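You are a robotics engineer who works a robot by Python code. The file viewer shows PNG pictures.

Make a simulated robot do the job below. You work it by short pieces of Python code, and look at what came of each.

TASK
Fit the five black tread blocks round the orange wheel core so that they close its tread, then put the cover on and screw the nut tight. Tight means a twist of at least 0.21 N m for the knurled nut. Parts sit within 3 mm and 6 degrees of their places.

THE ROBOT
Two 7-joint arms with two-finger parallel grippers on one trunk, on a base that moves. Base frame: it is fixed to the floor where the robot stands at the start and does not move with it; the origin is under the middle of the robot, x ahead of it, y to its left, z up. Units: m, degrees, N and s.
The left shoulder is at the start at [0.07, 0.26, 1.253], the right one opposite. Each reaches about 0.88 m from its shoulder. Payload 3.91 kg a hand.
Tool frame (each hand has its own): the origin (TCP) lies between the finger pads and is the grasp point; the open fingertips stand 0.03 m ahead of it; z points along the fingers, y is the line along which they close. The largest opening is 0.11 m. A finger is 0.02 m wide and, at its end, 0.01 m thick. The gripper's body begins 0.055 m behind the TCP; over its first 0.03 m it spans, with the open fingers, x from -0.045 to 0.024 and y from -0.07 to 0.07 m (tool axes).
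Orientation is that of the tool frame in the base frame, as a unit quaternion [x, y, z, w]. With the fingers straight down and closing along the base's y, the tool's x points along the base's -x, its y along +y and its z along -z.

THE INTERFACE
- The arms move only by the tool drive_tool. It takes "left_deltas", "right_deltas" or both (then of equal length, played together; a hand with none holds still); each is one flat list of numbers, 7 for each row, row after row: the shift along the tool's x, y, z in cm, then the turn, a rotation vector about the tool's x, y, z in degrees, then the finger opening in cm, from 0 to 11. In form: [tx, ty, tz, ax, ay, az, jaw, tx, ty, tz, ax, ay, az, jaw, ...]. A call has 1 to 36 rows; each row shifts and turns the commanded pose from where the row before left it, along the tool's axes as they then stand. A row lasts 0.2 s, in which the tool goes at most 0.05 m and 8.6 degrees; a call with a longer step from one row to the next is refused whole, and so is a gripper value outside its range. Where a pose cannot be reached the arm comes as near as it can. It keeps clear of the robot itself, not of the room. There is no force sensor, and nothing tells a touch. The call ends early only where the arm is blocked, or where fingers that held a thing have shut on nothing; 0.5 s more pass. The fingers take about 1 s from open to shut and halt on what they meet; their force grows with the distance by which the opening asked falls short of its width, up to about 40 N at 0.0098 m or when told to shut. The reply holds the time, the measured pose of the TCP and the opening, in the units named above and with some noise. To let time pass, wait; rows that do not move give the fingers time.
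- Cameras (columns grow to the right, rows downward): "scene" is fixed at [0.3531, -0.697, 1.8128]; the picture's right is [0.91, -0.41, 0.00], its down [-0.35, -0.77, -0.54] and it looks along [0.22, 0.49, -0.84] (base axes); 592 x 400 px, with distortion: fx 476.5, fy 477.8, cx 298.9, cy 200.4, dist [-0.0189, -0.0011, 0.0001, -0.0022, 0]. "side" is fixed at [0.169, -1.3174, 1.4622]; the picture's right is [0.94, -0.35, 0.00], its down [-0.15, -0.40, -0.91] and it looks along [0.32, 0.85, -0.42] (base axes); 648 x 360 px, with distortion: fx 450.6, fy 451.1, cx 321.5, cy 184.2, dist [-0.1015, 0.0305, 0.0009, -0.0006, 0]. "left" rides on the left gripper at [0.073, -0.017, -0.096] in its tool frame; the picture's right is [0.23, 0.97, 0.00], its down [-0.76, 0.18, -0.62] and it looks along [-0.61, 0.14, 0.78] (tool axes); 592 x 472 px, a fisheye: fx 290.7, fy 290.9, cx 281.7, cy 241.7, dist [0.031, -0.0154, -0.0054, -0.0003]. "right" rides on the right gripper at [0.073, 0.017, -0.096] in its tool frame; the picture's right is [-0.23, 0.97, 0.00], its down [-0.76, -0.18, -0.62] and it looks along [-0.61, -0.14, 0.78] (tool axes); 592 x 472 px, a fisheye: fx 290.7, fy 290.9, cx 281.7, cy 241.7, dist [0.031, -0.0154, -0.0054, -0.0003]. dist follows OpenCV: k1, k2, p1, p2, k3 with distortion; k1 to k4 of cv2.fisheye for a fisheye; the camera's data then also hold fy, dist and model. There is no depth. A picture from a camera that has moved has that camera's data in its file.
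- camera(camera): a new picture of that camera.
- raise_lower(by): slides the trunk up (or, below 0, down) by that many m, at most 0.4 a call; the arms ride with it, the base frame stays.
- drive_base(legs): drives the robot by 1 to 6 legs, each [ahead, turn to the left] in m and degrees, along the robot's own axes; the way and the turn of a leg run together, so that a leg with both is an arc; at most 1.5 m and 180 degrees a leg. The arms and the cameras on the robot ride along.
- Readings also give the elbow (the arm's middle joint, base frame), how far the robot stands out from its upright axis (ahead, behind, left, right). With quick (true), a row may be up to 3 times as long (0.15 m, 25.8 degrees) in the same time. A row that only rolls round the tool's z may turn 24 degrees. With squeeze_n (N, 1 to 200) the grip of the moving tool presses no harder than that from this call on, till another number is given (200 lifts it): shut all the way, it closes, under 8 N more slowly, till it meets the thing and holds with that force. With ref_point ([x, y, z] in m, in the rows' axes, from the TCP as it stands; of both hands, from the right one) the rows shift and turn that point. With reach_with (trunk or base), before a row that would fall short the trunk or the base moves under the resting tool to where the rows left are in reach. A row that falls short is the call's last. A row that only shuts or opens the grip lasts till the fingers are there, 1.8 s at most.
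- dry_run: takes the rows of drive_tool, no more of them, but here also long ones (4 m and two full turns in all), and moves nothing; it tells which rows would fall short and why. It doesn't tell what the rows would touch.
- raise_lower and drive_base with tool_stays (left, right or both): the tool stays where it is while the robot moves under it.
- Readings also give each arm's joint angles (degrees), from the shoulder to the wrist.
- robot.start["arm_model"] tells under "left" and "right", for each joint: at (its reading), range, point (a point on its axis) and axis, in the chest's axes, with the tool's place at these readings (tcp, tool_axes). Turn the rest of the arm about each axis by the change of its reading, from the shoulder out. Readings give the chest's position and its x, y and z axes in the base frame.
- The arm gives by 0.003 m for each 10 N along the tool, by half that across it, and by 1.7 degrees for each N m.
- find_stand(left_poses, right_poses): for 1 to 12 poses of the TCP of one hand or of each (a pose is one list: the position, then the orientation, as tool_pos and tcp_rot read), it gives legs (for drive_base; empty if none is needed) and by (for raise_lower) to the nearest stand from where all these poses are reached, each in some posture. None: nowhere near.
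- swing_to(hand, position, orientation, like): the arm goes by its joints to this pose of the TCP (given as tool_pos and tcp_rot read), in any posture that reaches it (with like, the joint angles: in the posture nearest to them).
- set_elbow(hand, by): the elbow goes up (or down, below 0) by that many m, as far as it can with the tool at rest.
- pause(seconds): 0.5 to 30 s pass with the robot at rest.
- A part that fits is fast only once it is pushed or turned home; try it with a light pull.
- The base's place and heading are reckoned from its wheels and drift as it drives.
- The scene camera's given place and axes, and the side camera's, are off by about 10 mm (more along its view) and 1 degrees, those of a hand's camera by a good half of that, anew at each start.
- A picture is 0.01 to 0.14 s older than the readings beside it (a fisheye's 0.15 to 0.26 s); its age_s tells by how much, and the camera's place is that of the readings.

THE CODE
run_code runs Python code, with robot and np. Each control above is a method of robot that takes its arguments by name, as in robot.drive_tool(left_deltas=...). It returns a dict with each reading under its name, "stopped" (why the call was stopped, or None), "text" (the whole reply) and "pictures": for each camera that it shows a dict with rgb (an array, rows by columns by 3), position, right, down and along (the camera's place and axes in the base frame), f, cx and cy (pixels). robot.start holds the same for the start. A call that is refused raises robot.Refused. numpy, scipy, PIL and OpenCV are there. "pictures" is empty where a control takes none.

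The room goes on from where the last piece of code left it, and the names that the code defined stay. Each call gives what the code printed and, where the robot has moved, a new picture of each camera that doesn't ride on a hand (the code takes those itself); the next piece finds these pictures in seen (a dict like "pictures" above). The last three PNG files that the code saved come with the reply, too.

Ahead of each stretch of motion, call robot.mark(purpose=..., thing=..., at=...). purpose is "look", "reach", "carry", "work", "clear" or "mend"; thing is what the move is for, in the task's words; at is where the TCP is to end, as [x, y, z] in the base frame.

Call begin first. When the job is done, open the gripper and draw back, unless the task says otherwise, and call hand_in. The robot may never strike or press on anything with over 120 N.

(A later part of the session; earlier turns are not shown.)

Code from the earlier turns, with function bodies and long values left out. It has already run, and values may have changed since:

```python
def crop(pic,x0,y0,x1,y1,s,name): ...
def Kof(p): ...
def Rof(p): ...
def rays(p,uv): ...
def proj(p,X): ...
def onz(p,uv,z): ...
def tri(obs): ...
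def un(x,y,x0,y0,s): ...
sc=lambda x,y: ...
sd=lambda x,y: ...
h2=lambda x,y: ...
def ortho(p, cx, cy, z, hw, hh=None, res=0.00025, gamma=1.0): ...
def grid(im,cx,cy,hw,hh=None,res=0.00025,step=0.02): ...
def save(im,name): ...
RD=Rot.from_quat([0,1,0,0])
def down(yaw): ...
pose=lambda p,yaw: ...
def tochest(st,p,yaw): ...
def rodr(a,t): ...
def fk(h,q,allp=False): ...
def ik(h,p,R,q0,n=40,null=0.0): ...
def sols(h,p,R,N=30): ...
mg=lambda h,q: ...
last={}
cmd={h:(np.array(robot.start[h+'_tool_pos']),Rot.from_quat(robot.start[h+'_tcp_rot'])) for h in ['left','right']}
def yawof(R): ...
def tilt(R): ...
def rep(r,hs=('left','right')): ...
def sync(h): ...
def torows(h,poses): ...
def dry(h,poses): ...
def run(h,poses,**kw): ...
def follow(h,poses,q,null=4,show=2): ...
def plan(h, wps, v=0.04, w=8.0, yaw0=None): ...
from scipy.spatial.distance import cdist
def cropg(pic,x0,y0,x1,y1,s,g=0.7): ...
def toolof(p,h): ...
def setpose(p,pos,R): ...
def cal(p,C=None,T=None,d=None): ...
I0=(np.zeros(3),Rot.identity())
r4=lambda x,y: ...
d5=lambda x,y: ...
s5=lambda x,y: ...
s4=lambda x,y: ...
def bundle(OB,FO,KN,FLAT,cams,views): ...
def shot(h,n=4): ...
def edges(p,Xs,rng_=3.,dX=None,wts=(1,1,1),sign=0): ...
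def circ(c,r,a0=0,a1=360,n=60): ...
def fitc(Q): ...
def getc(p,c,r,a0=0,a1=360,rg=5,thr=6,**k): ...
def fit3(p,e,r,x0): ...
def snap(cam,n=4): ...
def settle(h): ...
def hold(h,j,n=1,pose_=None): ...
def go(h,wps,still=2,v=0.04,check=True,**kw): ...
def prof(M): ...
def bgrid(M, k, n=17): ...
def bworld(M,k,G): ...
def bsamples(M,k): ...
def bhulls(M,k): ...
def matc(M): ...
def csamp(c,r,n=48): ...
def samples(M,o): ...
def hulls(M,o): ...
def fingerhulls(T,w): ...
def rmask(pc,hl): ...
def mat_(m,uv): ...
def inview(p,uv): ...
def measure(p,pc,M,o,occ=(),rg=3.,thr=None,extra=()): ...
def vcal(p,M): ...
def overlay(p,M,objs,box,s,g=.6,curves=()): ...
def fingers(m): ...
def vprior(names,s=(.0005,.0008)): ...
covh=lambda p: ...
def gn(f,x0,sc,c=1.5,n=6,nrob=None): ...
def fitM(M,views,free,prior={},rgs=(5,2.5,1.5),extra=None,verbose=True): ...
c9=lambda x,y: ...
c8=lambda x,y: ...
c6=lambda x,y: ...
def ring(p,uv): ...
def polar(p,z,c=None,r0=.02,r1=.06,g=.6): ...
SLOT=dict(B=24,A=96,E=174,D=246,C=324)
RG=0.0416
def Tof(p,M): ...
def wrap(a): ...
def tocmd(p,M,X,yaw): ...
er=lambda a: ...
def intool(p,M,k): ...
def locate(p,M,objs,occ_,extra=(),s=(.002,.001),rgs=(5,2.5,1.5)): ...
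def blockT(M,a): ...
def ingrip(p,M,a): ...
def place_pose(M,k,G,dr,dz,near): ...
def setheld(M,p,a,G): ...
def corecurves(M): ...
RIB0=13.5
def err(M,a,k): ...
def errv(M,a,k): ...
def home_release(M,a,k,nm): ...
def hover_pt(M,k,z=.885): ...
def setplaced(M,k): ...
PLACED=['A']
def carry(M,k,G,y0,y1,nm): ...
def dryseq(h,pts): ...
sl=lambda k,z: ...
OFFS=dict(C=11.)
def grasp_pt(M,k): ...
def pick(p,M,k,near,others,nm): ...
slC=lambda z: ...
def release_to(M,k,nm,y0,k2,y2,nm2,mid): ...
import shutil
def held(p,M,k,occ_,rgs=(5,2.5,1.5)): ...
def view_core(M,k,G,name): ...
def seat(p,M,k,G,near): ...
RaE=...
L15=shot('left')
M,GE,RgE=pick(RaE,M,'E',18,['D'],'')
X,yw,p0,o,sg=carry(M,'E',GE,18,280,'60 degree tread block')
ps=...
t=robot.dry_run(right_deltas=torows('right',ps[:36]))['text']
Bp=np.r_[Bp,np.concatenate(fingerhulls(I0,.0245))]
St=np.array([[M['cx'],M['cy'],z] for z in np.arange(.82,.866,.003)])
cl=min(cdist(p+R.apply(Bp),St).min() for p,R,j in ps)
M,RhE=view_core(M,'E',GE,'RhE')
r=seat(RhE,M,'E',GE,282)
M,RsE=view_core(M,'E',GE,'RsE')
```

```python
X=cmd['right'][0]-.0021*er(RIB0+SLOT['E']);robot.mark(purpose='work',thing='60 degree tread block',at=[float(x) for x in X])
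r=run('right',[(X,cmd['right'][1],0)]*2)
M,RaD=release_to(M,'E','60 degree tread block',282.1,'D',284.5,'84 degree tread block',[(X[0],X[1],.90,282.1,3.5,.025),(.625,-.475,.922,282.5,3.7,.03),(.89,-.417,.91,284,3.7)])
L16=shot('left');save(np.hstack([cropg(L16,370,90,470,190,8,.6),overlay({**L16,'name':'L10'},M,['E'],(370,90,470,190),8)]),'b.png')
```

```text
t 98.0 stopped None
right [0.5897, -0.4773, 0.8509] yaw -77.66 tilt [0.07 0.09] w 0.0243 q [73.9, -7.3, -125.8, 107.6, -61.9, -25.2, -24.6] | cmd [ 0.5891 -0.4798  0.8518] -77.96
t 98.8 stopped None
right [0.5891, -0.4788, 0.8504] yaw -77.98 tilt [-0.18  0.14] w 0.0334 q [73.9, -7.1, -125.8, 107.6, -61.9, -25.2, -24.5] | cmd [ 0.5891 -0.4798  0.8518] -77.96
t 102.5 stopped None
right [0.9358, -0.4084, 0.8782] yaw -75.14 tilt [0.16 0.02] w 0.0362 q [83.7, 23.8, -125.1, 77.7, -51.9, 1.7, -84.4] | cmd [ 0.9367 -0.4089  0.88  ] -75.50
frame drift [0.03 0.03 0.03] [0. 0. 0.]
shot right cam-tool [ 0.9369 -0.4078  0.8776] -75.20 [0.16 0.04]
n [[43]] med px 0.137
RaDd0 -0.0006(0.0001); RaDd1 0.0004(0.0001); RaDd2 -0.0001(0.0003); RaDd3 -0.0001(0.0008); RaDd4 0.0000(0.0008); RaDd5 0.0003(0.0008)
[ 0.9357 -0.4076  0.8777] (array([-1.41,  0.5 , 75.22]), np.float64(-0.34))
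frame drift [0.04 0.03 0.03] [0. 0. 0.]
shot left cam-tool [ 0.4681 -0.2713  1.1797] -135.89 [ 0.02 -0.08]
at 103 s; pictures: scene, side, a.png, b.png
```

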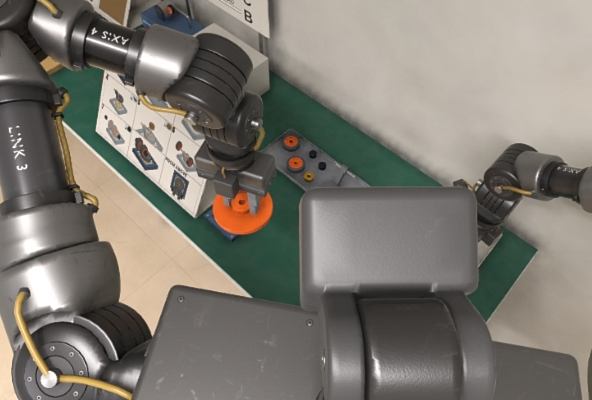

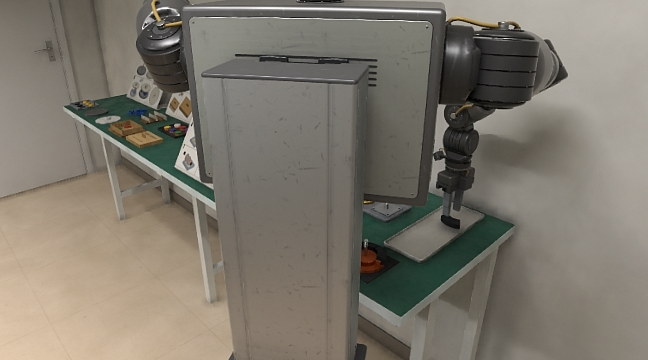

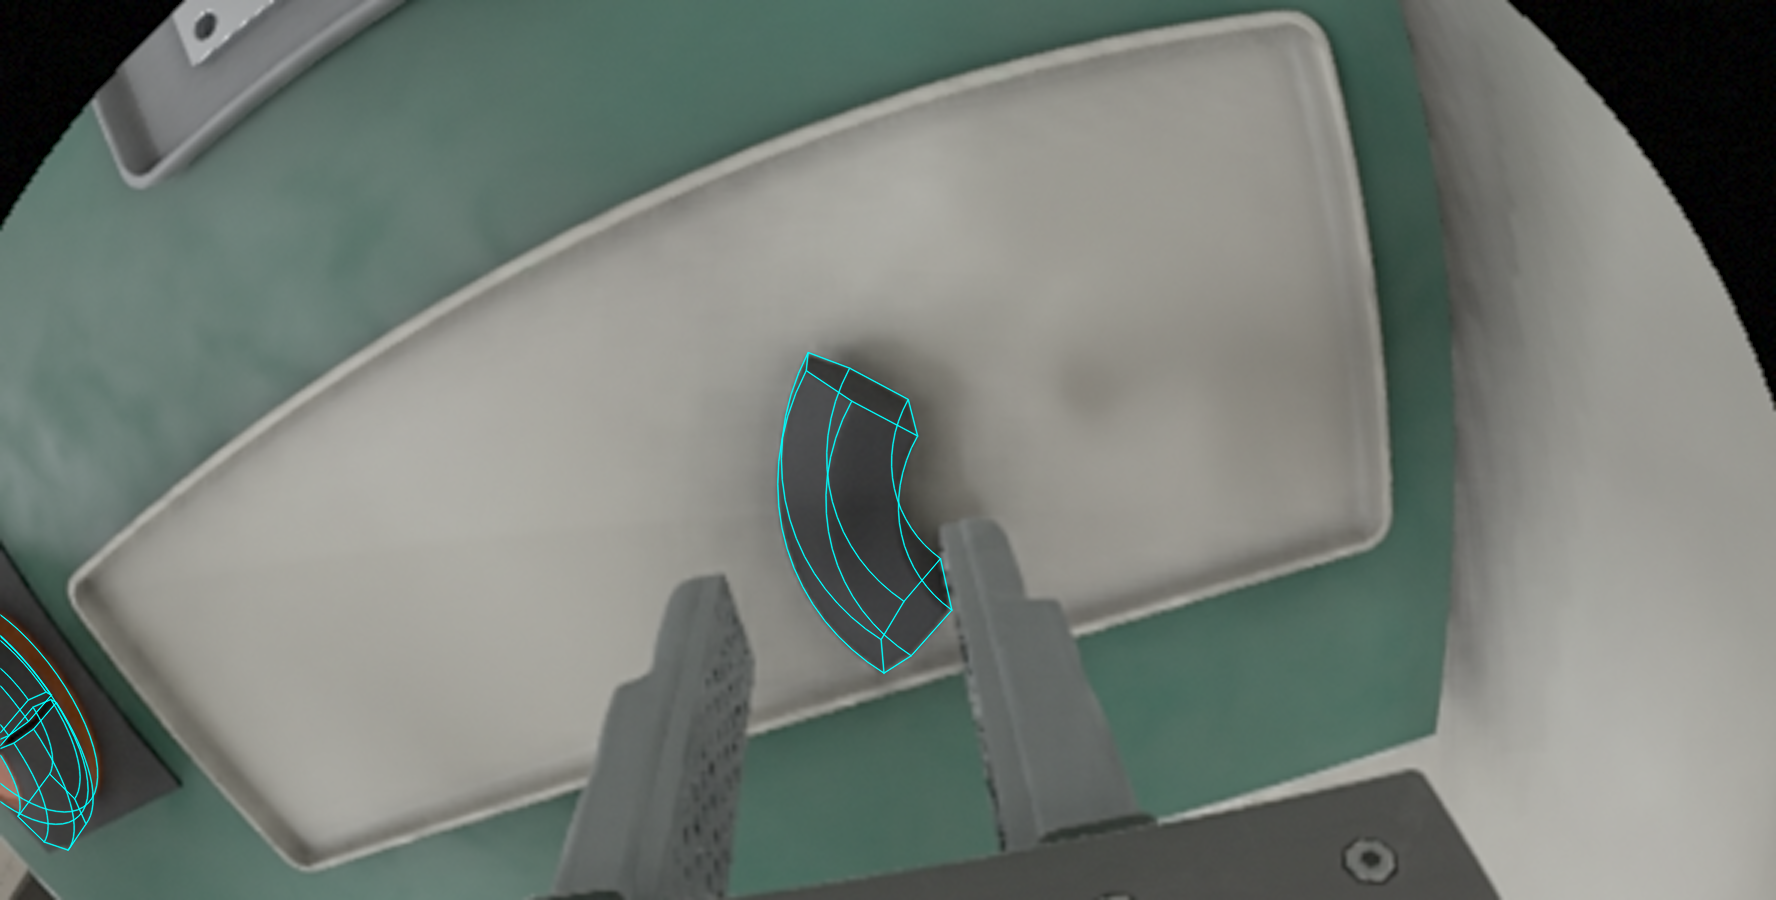

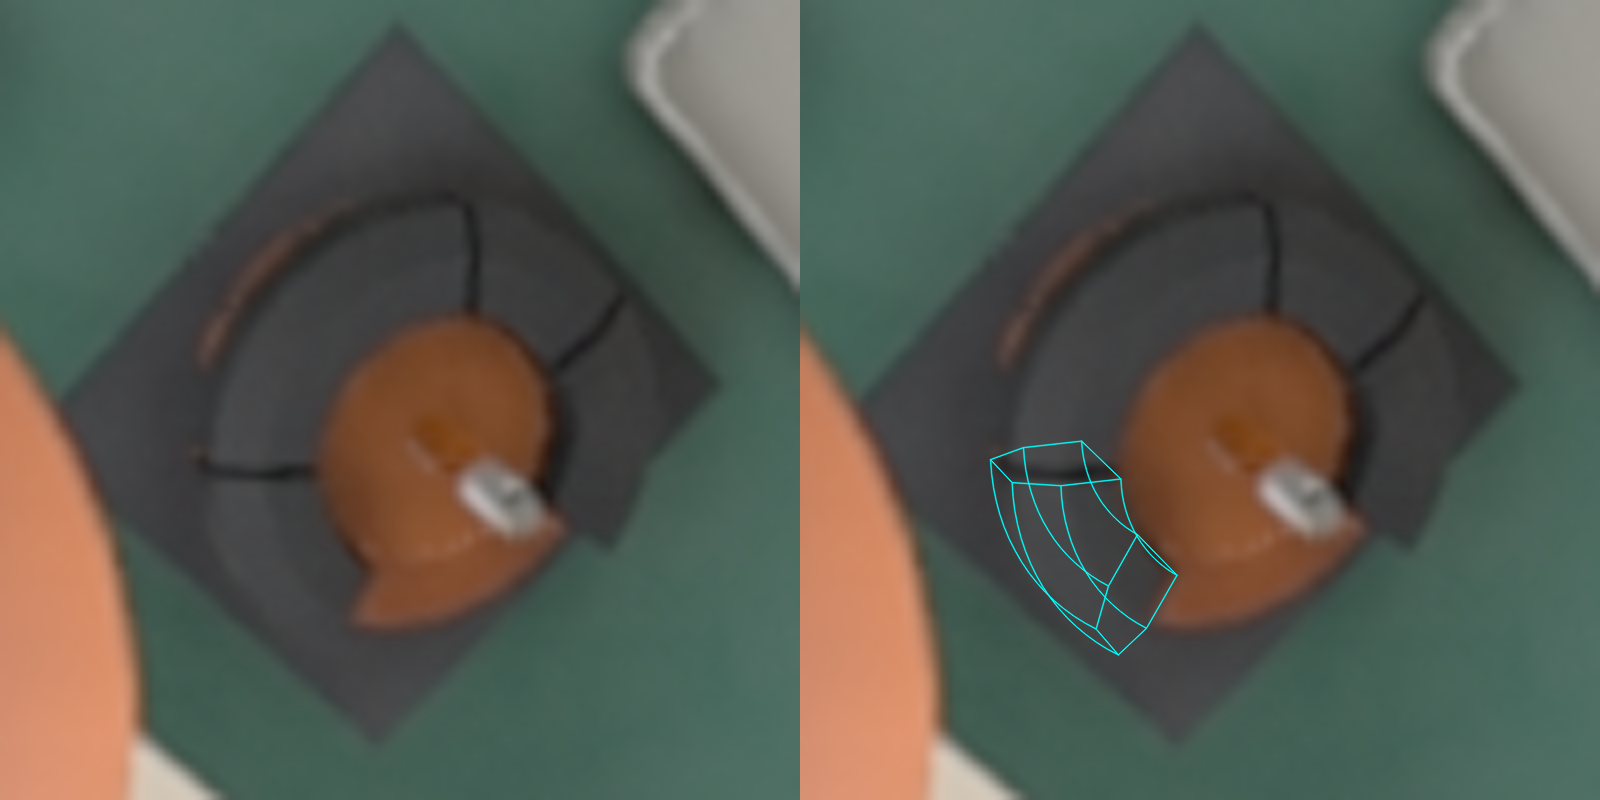

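```python
def grasp_pt(M,k):return np.array([M[k+'x'],M[k+'y'],M['zt']+0.0436])+RG*er(M[k+'a']+OFFS.get(k,0))
M,GD,RgD=pick(RaD,M,'D',284.5,[],'');print(GD[0]);shutil.copy('a.png','b.png')
assert 0.023<last['right_width']<0.0255
X,yw,p0,o,sg=carry(M,'D',GD,284,349,'84 degree tread block');X=X+[0,0,.002];print(X,yw)
assert np.linalg.norm(X[:2]-[.629,-.471])<.05
wp=[(p0[0]-.002,p0[1],.876,286,0,.02),(.86,-.44,.90,303,0),(.69,-.515,.905,338,0),(*(X+.010*o+[.006,0,0])[:2],.893,yw-2,0,.025),(*X,yw,0,.015)]
Bp=GD[0]+GD[1].apply(bgrid(M,'D').reshape(-1,3));Bp=np.r_[Bp,np.concatenate(fingerhulls(I0,.0245))]
cl=min(cdist(p+R.apply(Bp),St).min() for p,R,j in plan('right',wp));print('stud clearance',cl);assert cl>.014
r=go('right',wp,still=3)
M,RhD=view_core(M,'D',GD,'RhD')
```

```text
t 103.7 stopped None
right [0.9367, -0.4065, 0.8465] yaw -75.14 tilt [0.16 0.02] w 0.0362 q [79.9, 22.1, -125.8, 72.5, -49.4, 1.9, -86.5] | cmd [ 0.9372 -0.409   0.8475] -75.49
frame drift [0.07] [0. 0. 0.]
shot right cam-tool [ 0.938  -0.4077  0.8468] -75.24 [ 0.04 -0.06]
n [[40]] med px 0.129
RpDd0 -0.0011(0.0000); RpDd1 -0.0009(0.0001); RpDd2 0.0007(0.0002); RpDd3 -0.0001(0.0005); RpDd4 -0.0000(0.0005); RpDd5 0.0003(0.0005)
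before closing [-0.9401  0.2529  1.1682]
t 104.8 stopped None
right [0.9365, -0.4068, 0.8461] yaw -75.14 tilt [0. 0.] w 0.0242 q [79.8, 22.1, -125.8, 72.4, -49.4, 2.0, -86.6] | cmd [ 0.9372 -0.409   0.8475] -75.49
frame drift [0.06 0.05 0.08] [0. 0. 0.]
shot right cam-tool [ 0.9378 -0.408   0.8464] -75.23 [-0.02 -0.12]
n [[22]] med px 0.174
dx 0.9772(0.0001); dy -0.3977(0.0003); da 195.4906(0.2898); dz 0.8033(0.0004); drx 0.4204(0.5785); dry 0.0051(0.4570)
in tool (array([-1.41, -0.4 , 42.97]), np.float64(0.68))
[-0.0009  0.0412  0.0429]
[ 0.6195 -0.5142  0.8778] 348.8245517779138
stud clearance 0.02196395258456812
t 108.5 stopped None
right [0.6197, -0.5129, 0.8762] yaw -11.36 tilt [-0.22  0.14] w 0.0242 q [76.6, -1.8, -125.9, 118.6, -64.0, -28.5, -86.6] | cmd [ 0.6195 -0.5142  0.8778] -11.18
frame drift [0.05 0.05 0.04] [0. 0. 0.]
shot right cam-tool [ 0.6199 -0.5143  0.8766] -11.31 [-0.01  0.21]
n [[29, 1]] med px 0.119
RhDd0 -0.0012(0.0001); RhDd1 0.0004(0.0001); RhDd2 -0.0007(0.0002); RhDd3 -0.0002(0.0008); RhDd4 0.0001(0.0008); RhDd5 0.0005(0.0006)
D radial 2.14 tang -1.11 up 25.88 mm, turn -0.13 deg
at 109 s; pictures: scene, side, b.png, a.png
```

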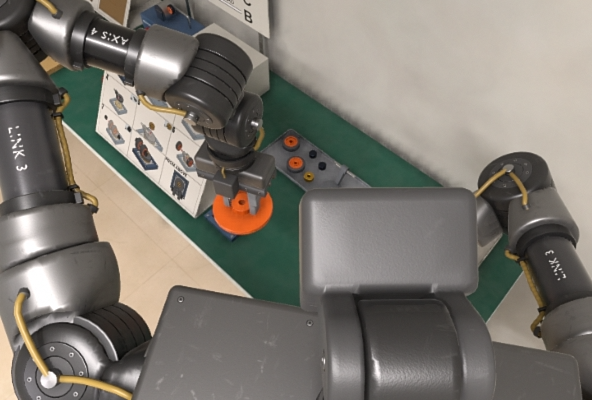

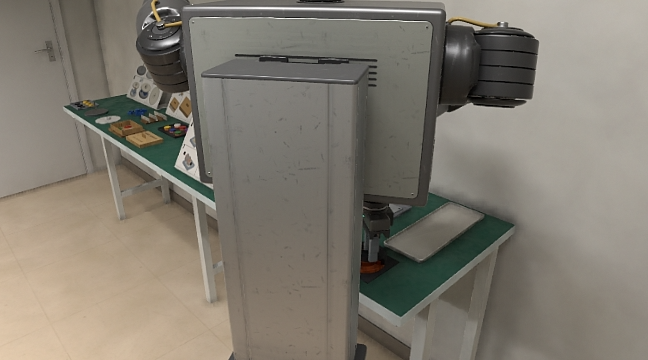

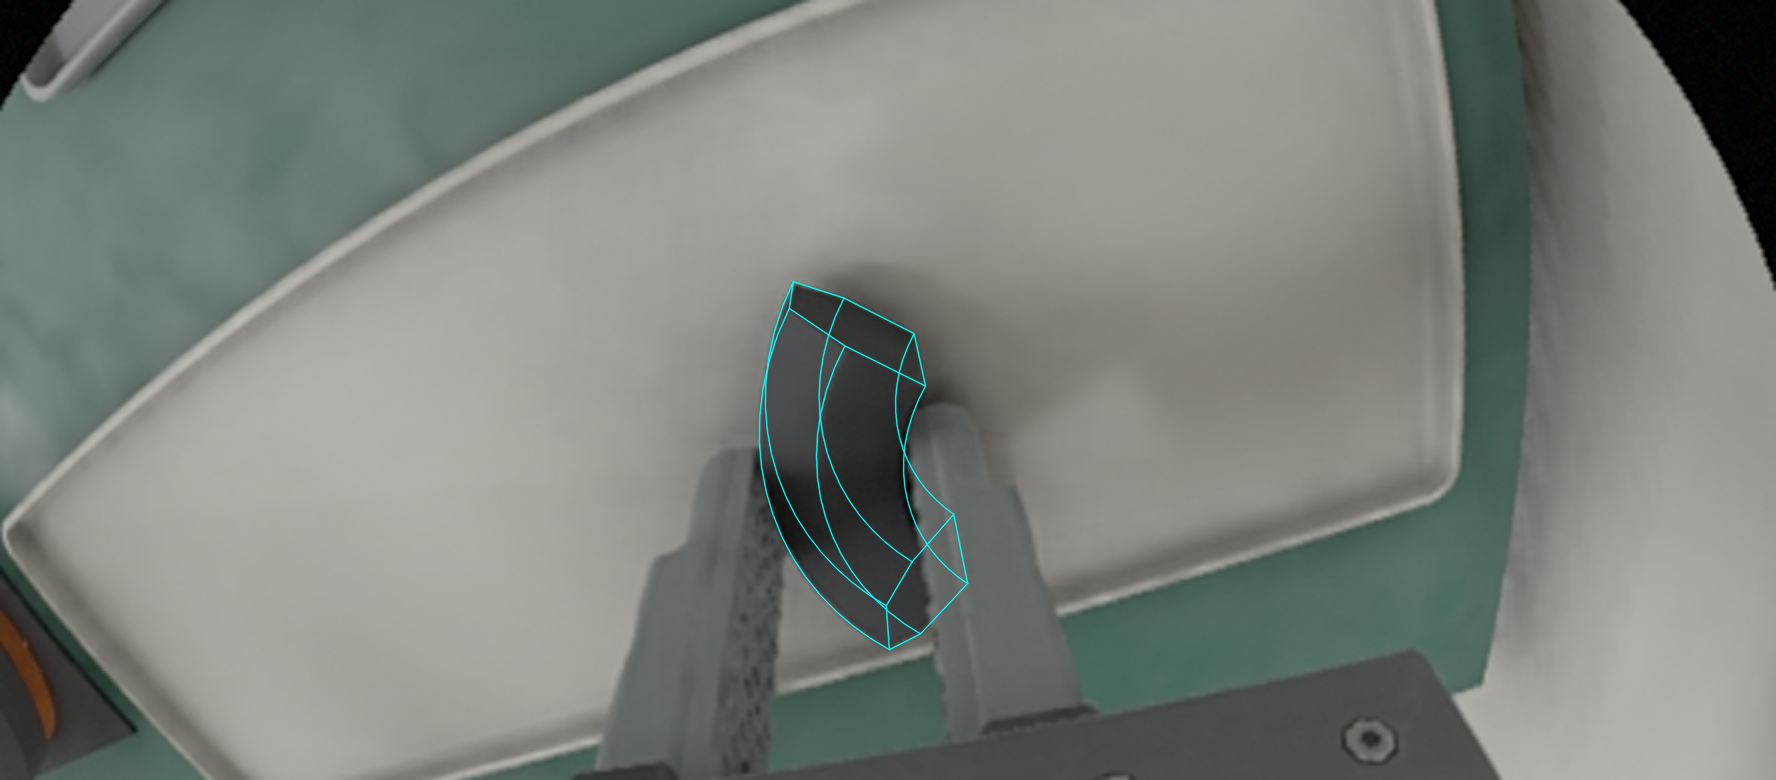

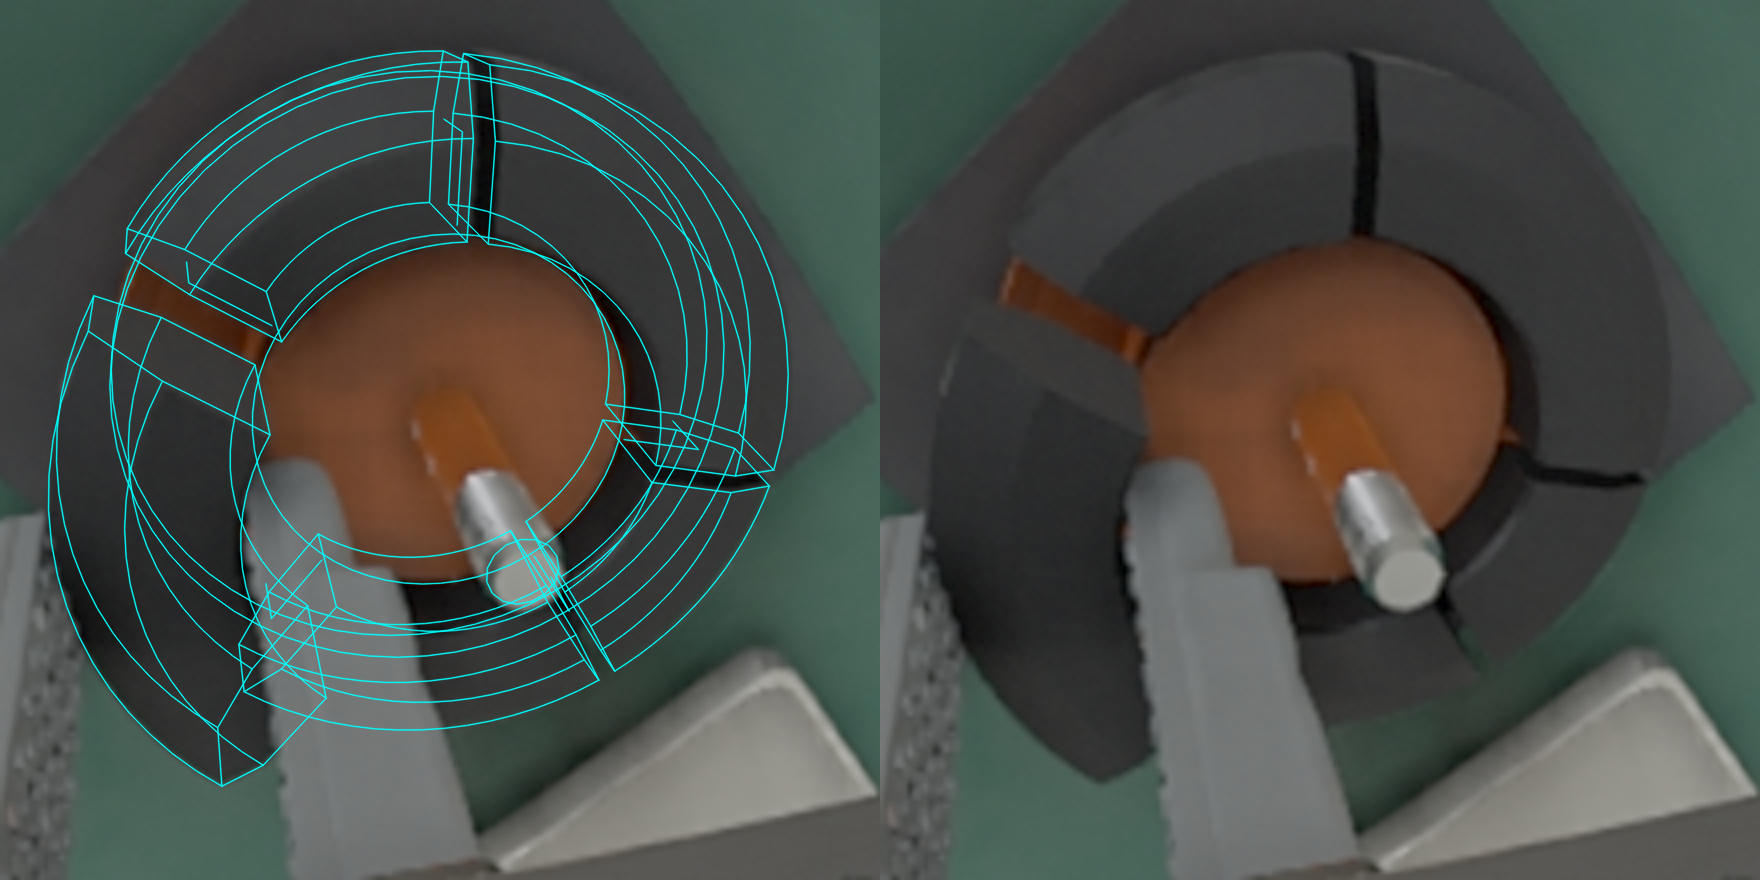

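```python
w_=[]
for dr,dz,v in [(.002,.021,.005),(.0015,.013,.006),(.0006,.005,.004),(-.0007,.0004,.003)]:
    X,yw=tocmd(RhD,M,*place_pose(M,'D',GD,dr,dz,349));w_.append((*X,yw,0,v))
r=go('right',w_,still=2);print(r['chest axes'][2])
M,RsD=view_core(M,'D',GD,'RsD')
```

```text
t 110.4 stopped None
right [0.6212, -0.5106, 0.8513] yaw -10.78 tilt [0.12 0.1 ] w 0.0242 q [73.7, -1.2, -127.2, 114.1, -61.8, -29.7, -91.8] | cmd [ 0.621  -0.5115  0.8523] -11.05
[0.0, 0.0002, 1.0]
frame drift [0.08 0.04 0.04] [0. 0. 0.]
shot right cam-tool [ 0.6218 -0.5106  0.8504] -10.77 [0.08 0.3 ]
n [[28, 0]] med px 0.234
RsDd0 -0.0014(0.0001); RsDd1 -0.0005(0.0001); RsDd2 0.0003(0.0002); RsDd3 -0.0002(0.0008); RsDd4 0.0003(0.0008); RsDd5 -0.0001(0.0006)
D radial -0.32 tang 0.08 up 1.40 mm, turn 0.39 deg
at 110 s; pictures: scene, side, a.png
```

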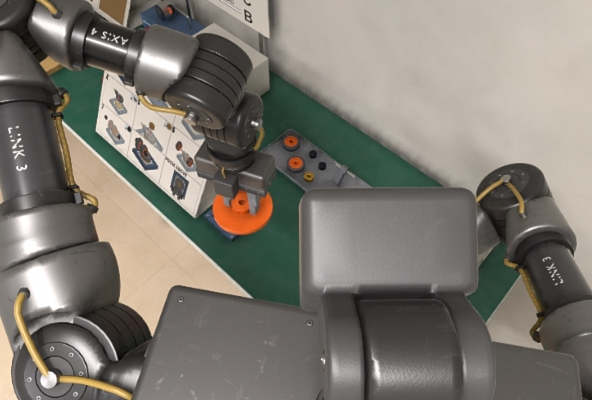

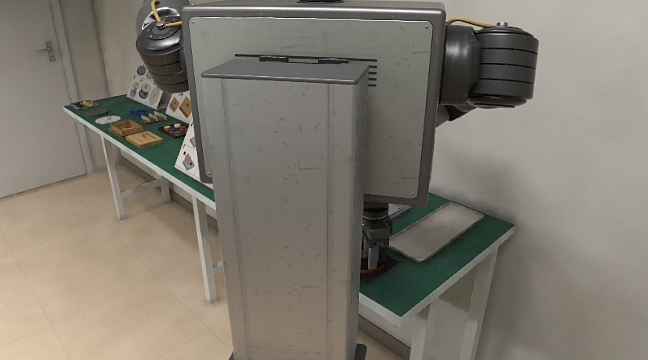

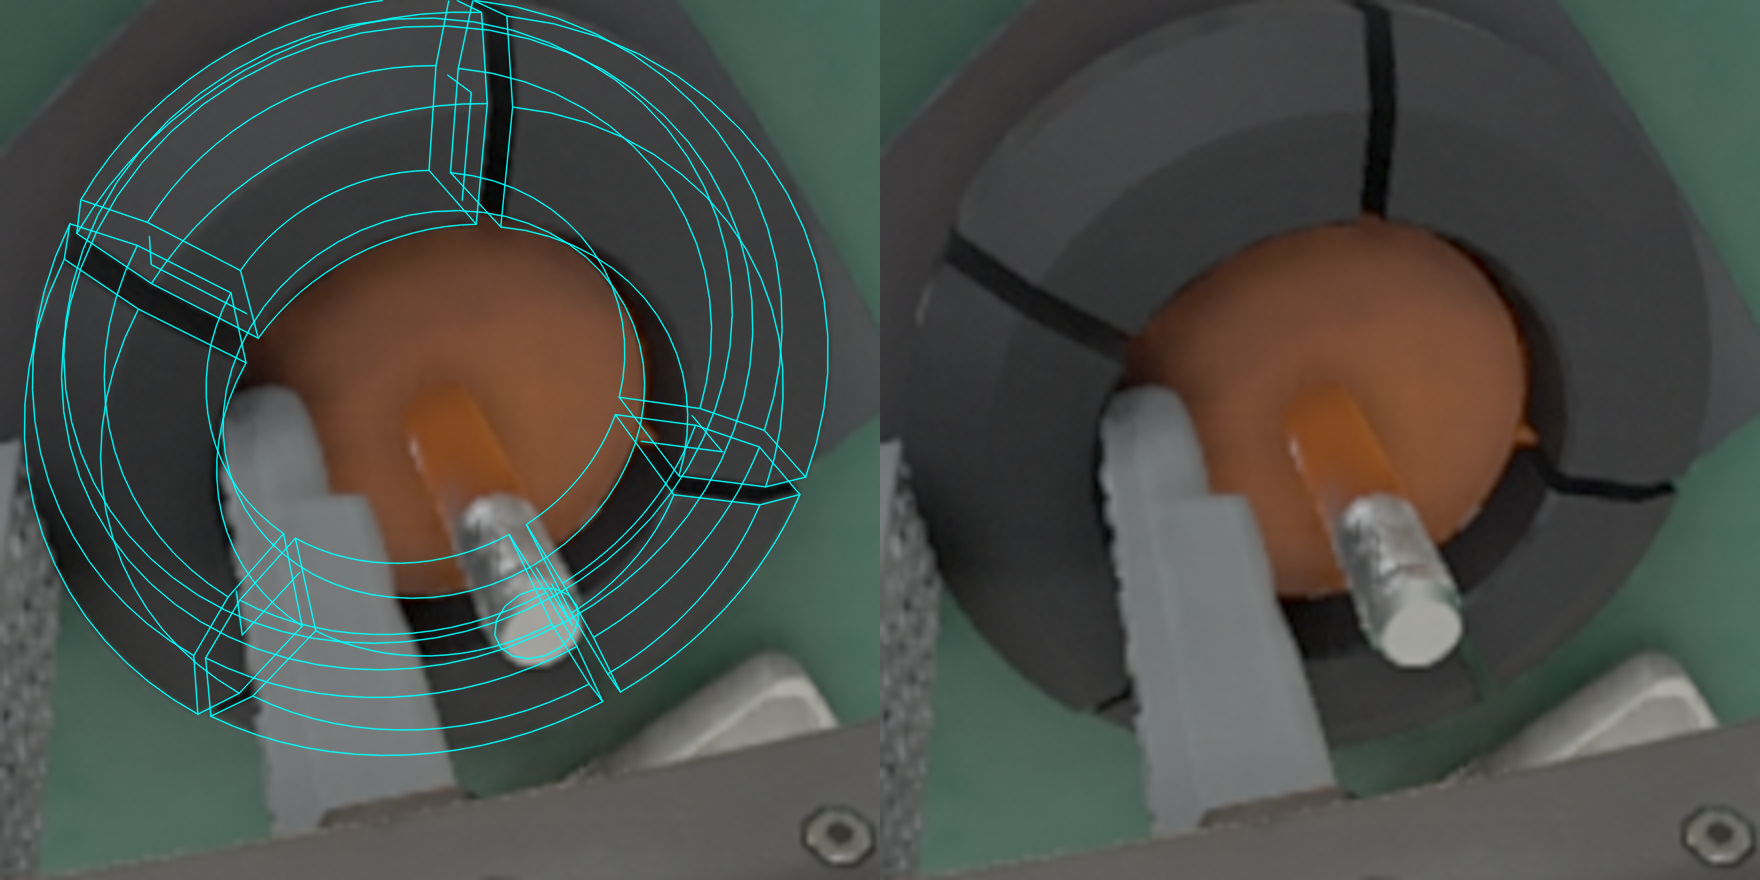

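```python
p0,R=cmd['right']
wp=[(p0[0],p0[1],.873,349,3.3,.015),(p0[0]+.012,p0[1]-.006,.90,345,3.3,.025),(.74,-.495,.925,315,3.3,0,(-8,0)),(.845,-.452,.925,280,3.3,0,(-20,-2))]
ps=plan('right',wp);pc=cal(RsD,T=ps[-1][:2]);print(pc['position'],proj(pc,np.r_[matc(M),[[.629,-.471,.82],[.629,-.471,.89],[.559,-.348,.815]]]).round())
robot.mark(purpose='clear',thing='84 degree tread block',at=[.845,-.452,.925])
run('right',[(p0-[0,0,.001],R,0),(p0-[0,0,.001],R,3.3)]);M=setplaced(M,'D');PLACED.append('D')
r=go('right',wp,still=3)
W0=shot('right');W0['name']='W0';L17=shot('left')
M=locate(W0,M,['mat'],['core','stud']+PLACED,s=(.001,.001))
save(np.hstack([overlay(W0,M,['mat']+PLACED,(60,130,260,330),4),cropg(W0,60,130,260,330,4,.6)]),'a.png')
save(cropg(L17,370,90,470,190,8,.6),'b.png')
```

```text
[ 0.8828 -0.3719  1.0169] [[143.  73.]
 [ 89. 124.]
 [139. 204.]
 [202. 179.]
 [126. 156.]
 [ 78. 190.]
 [ 66.  61.]]
t 111.3 stopped None
right [0.6206, -0.5101, 0.8507] yaw -10.90 tilt [0.12 0.1 ] w 0.0333 q [73.5, -1.2, -127.3, 113.9, -61.8, -29.7, -91.9] | cmd [ 0.621  -0.5115  0.8513] -11.05
t 114.8 stopped None
right [0.8458, -0.4509, 0.9248] yaw -80.20 tilt [-19.57  -1.58] w 0.0333 q [84.0, 33.0, -116.5, 94.5, -53.7, 11.7, -75.2] | cmd [ 0.845 -0.452  0.925] -80.26
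frame drift [0.01 0.03 0.03] [0. 0. 0.]
shot right cam-tool [ 0.8463 -0.453   0.9236] -80.07 [-19.69  -1.69]
frame drift [0.03 0.03 0.02] [0. 0. 0.]
shot left cam-tool [ 0.4681 -0.2714  1.1798] -135.89 [ 0.03 -0.07]
n [[16]] med px 0.076
W0d0 0.0003(0.0004); W0d1 -0.0010(0.0003); W0d2 -0.0002(0.0004); W0d3 -0.0002(0.0010); W0d4 -0.0001(0.0010); W0d5 0.0001(0.0009)
at 115 s; pictures: scene, side, a.png, b.png
```

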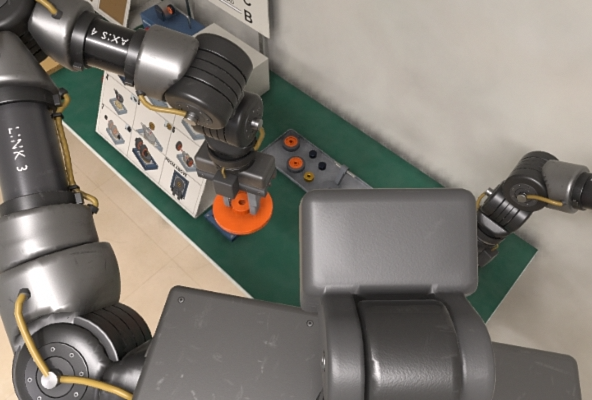

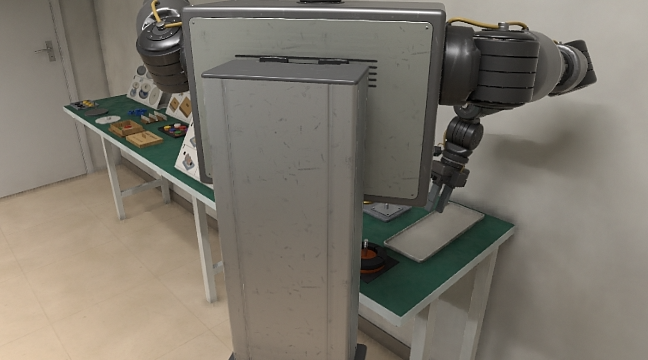

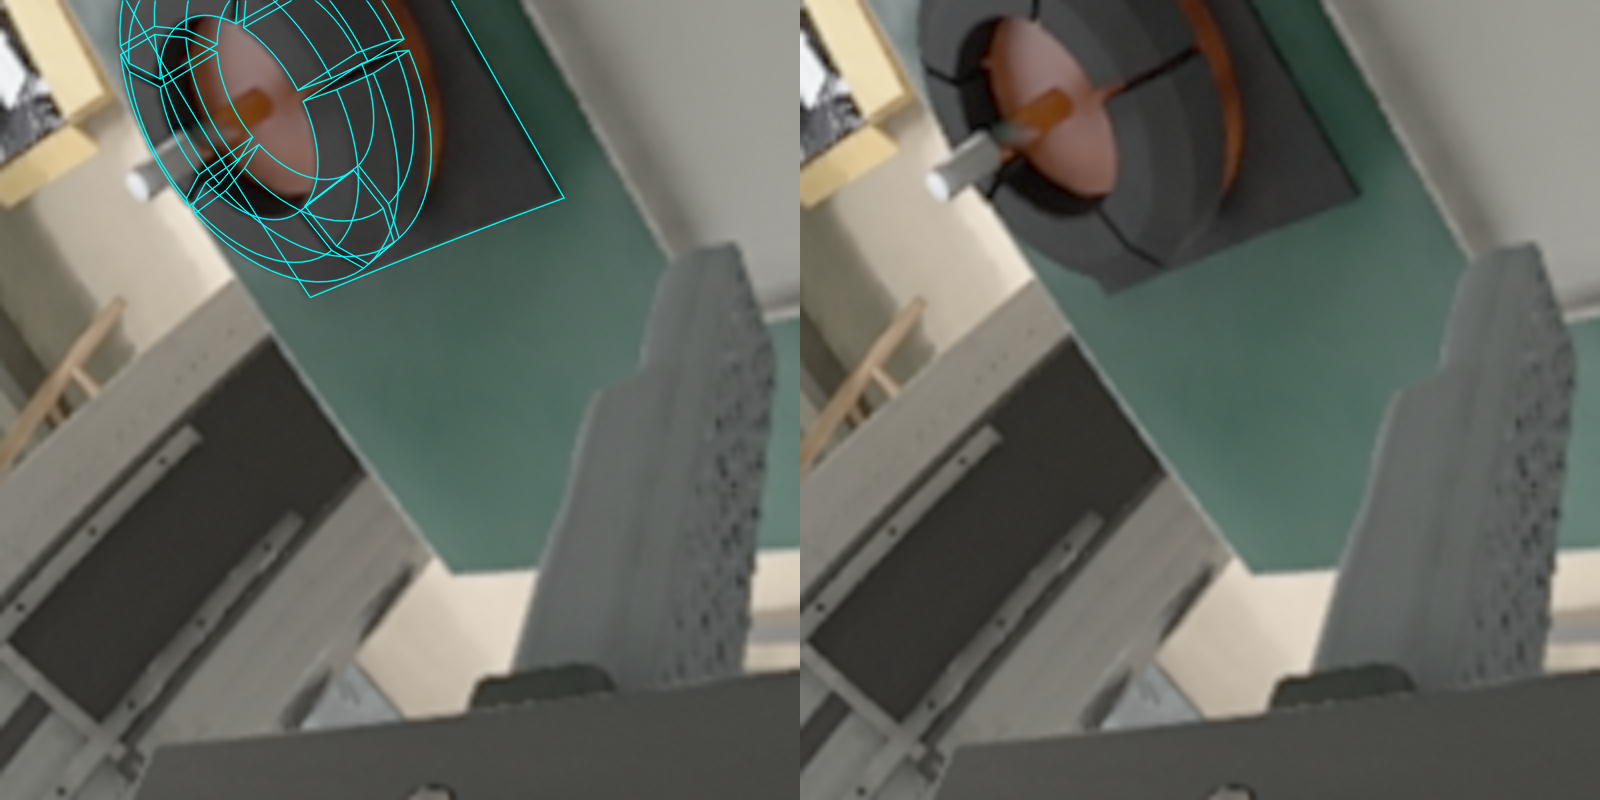

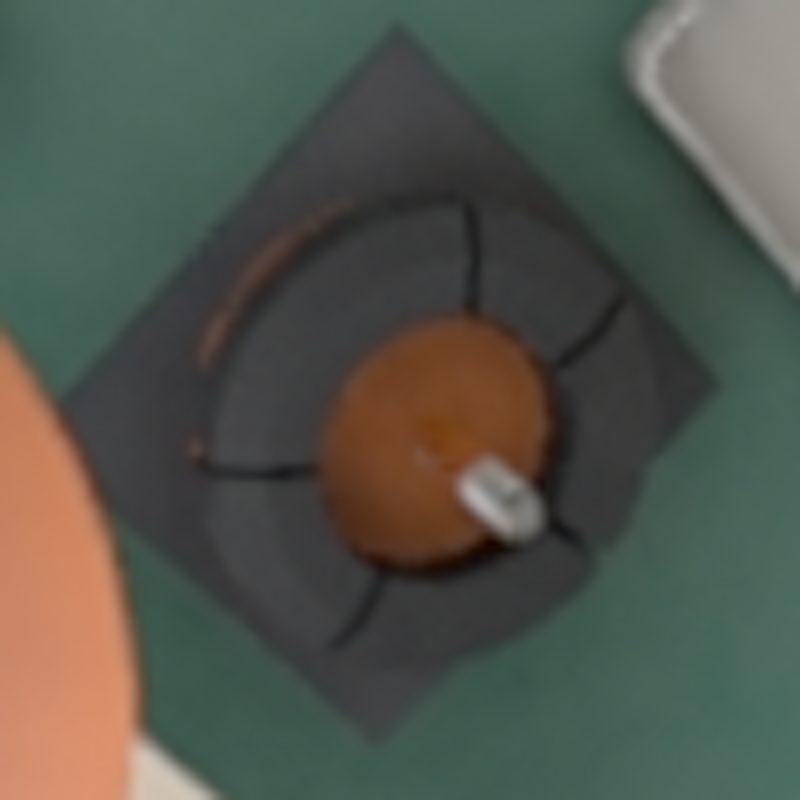

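```python
pt=cal(L17,T=(np.zeros(3),RD))
for nm,z,r_ in [('disc',-.0335,.050),('hub',-.0215,.0176),('hole',-.0215,.0054)]:
    e,x,m=getc(pt,[0,0,z],r_,rg=4);print(nm,x*1000,m)
wp=[(.56,-.39,1.02,270,0),(.625,-.467,.94,297,0,.03),(.6289,-.471,.913,300,0,.012)]
robot.mark(purpose='carry',thing='cover',at=[.6289,-.471,.867])
r=go('left',wp,still=3);rep(r,['right'])
Lh=shot('left');Lh['name']='Lh';W1=shot('right');W1['name']='W1'
save(overlay(Lh,M,['mat'],(100,0,480,300),4),'a.png');save(overlay(W1,M,['mat'],(0,50,220,270),6),'b.png')
```

```text
disc [-0.4772 -0.1618 50.0272] 0.00013210102847624472
hub [-0.0786  0.0017 17.5073] 8.57888037144091e-05
hole [ 0.1594 -0.0734  5.7935] 0.00010014712734583275
t 118.3 stopped None
left [0.6302, -0.4704, 0.9125] yaw -60.16 tilt [-0.21 -0.14] w 0.0352 q [81.4, -14.3, -117.6, 101.9, -66.6, -13.1, 91.3] | cmd [ 0.6289 -0.471   0.913 ] -60.00
t 118.3 stopped None
right [0.846, -0.4509, 0.9248] yaw -80.07 tilt [-19.58  -1.44] w 0.0333 q [84.1, 33.0, -116.5, 94.5, -53.7, 11.7, -75.2] | cmd [ 0.845 -0.452  0.925] -80.26
frame drift [0.03 0.03 0.03] [0. 0. 0.]
shot left cam-tool [ 0.6302 -0.4705  0.9125] -60.17 [-0.21 -0.11]
frame drift [0.03 0.03 0.03] [0. 0. 0.]
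shot right cam-tool [ 0.8465 -0.453   0.9236] -80.04 [-19.67  -1.66]
at 118 s; pictures: scene, side, a.png, b.png
```

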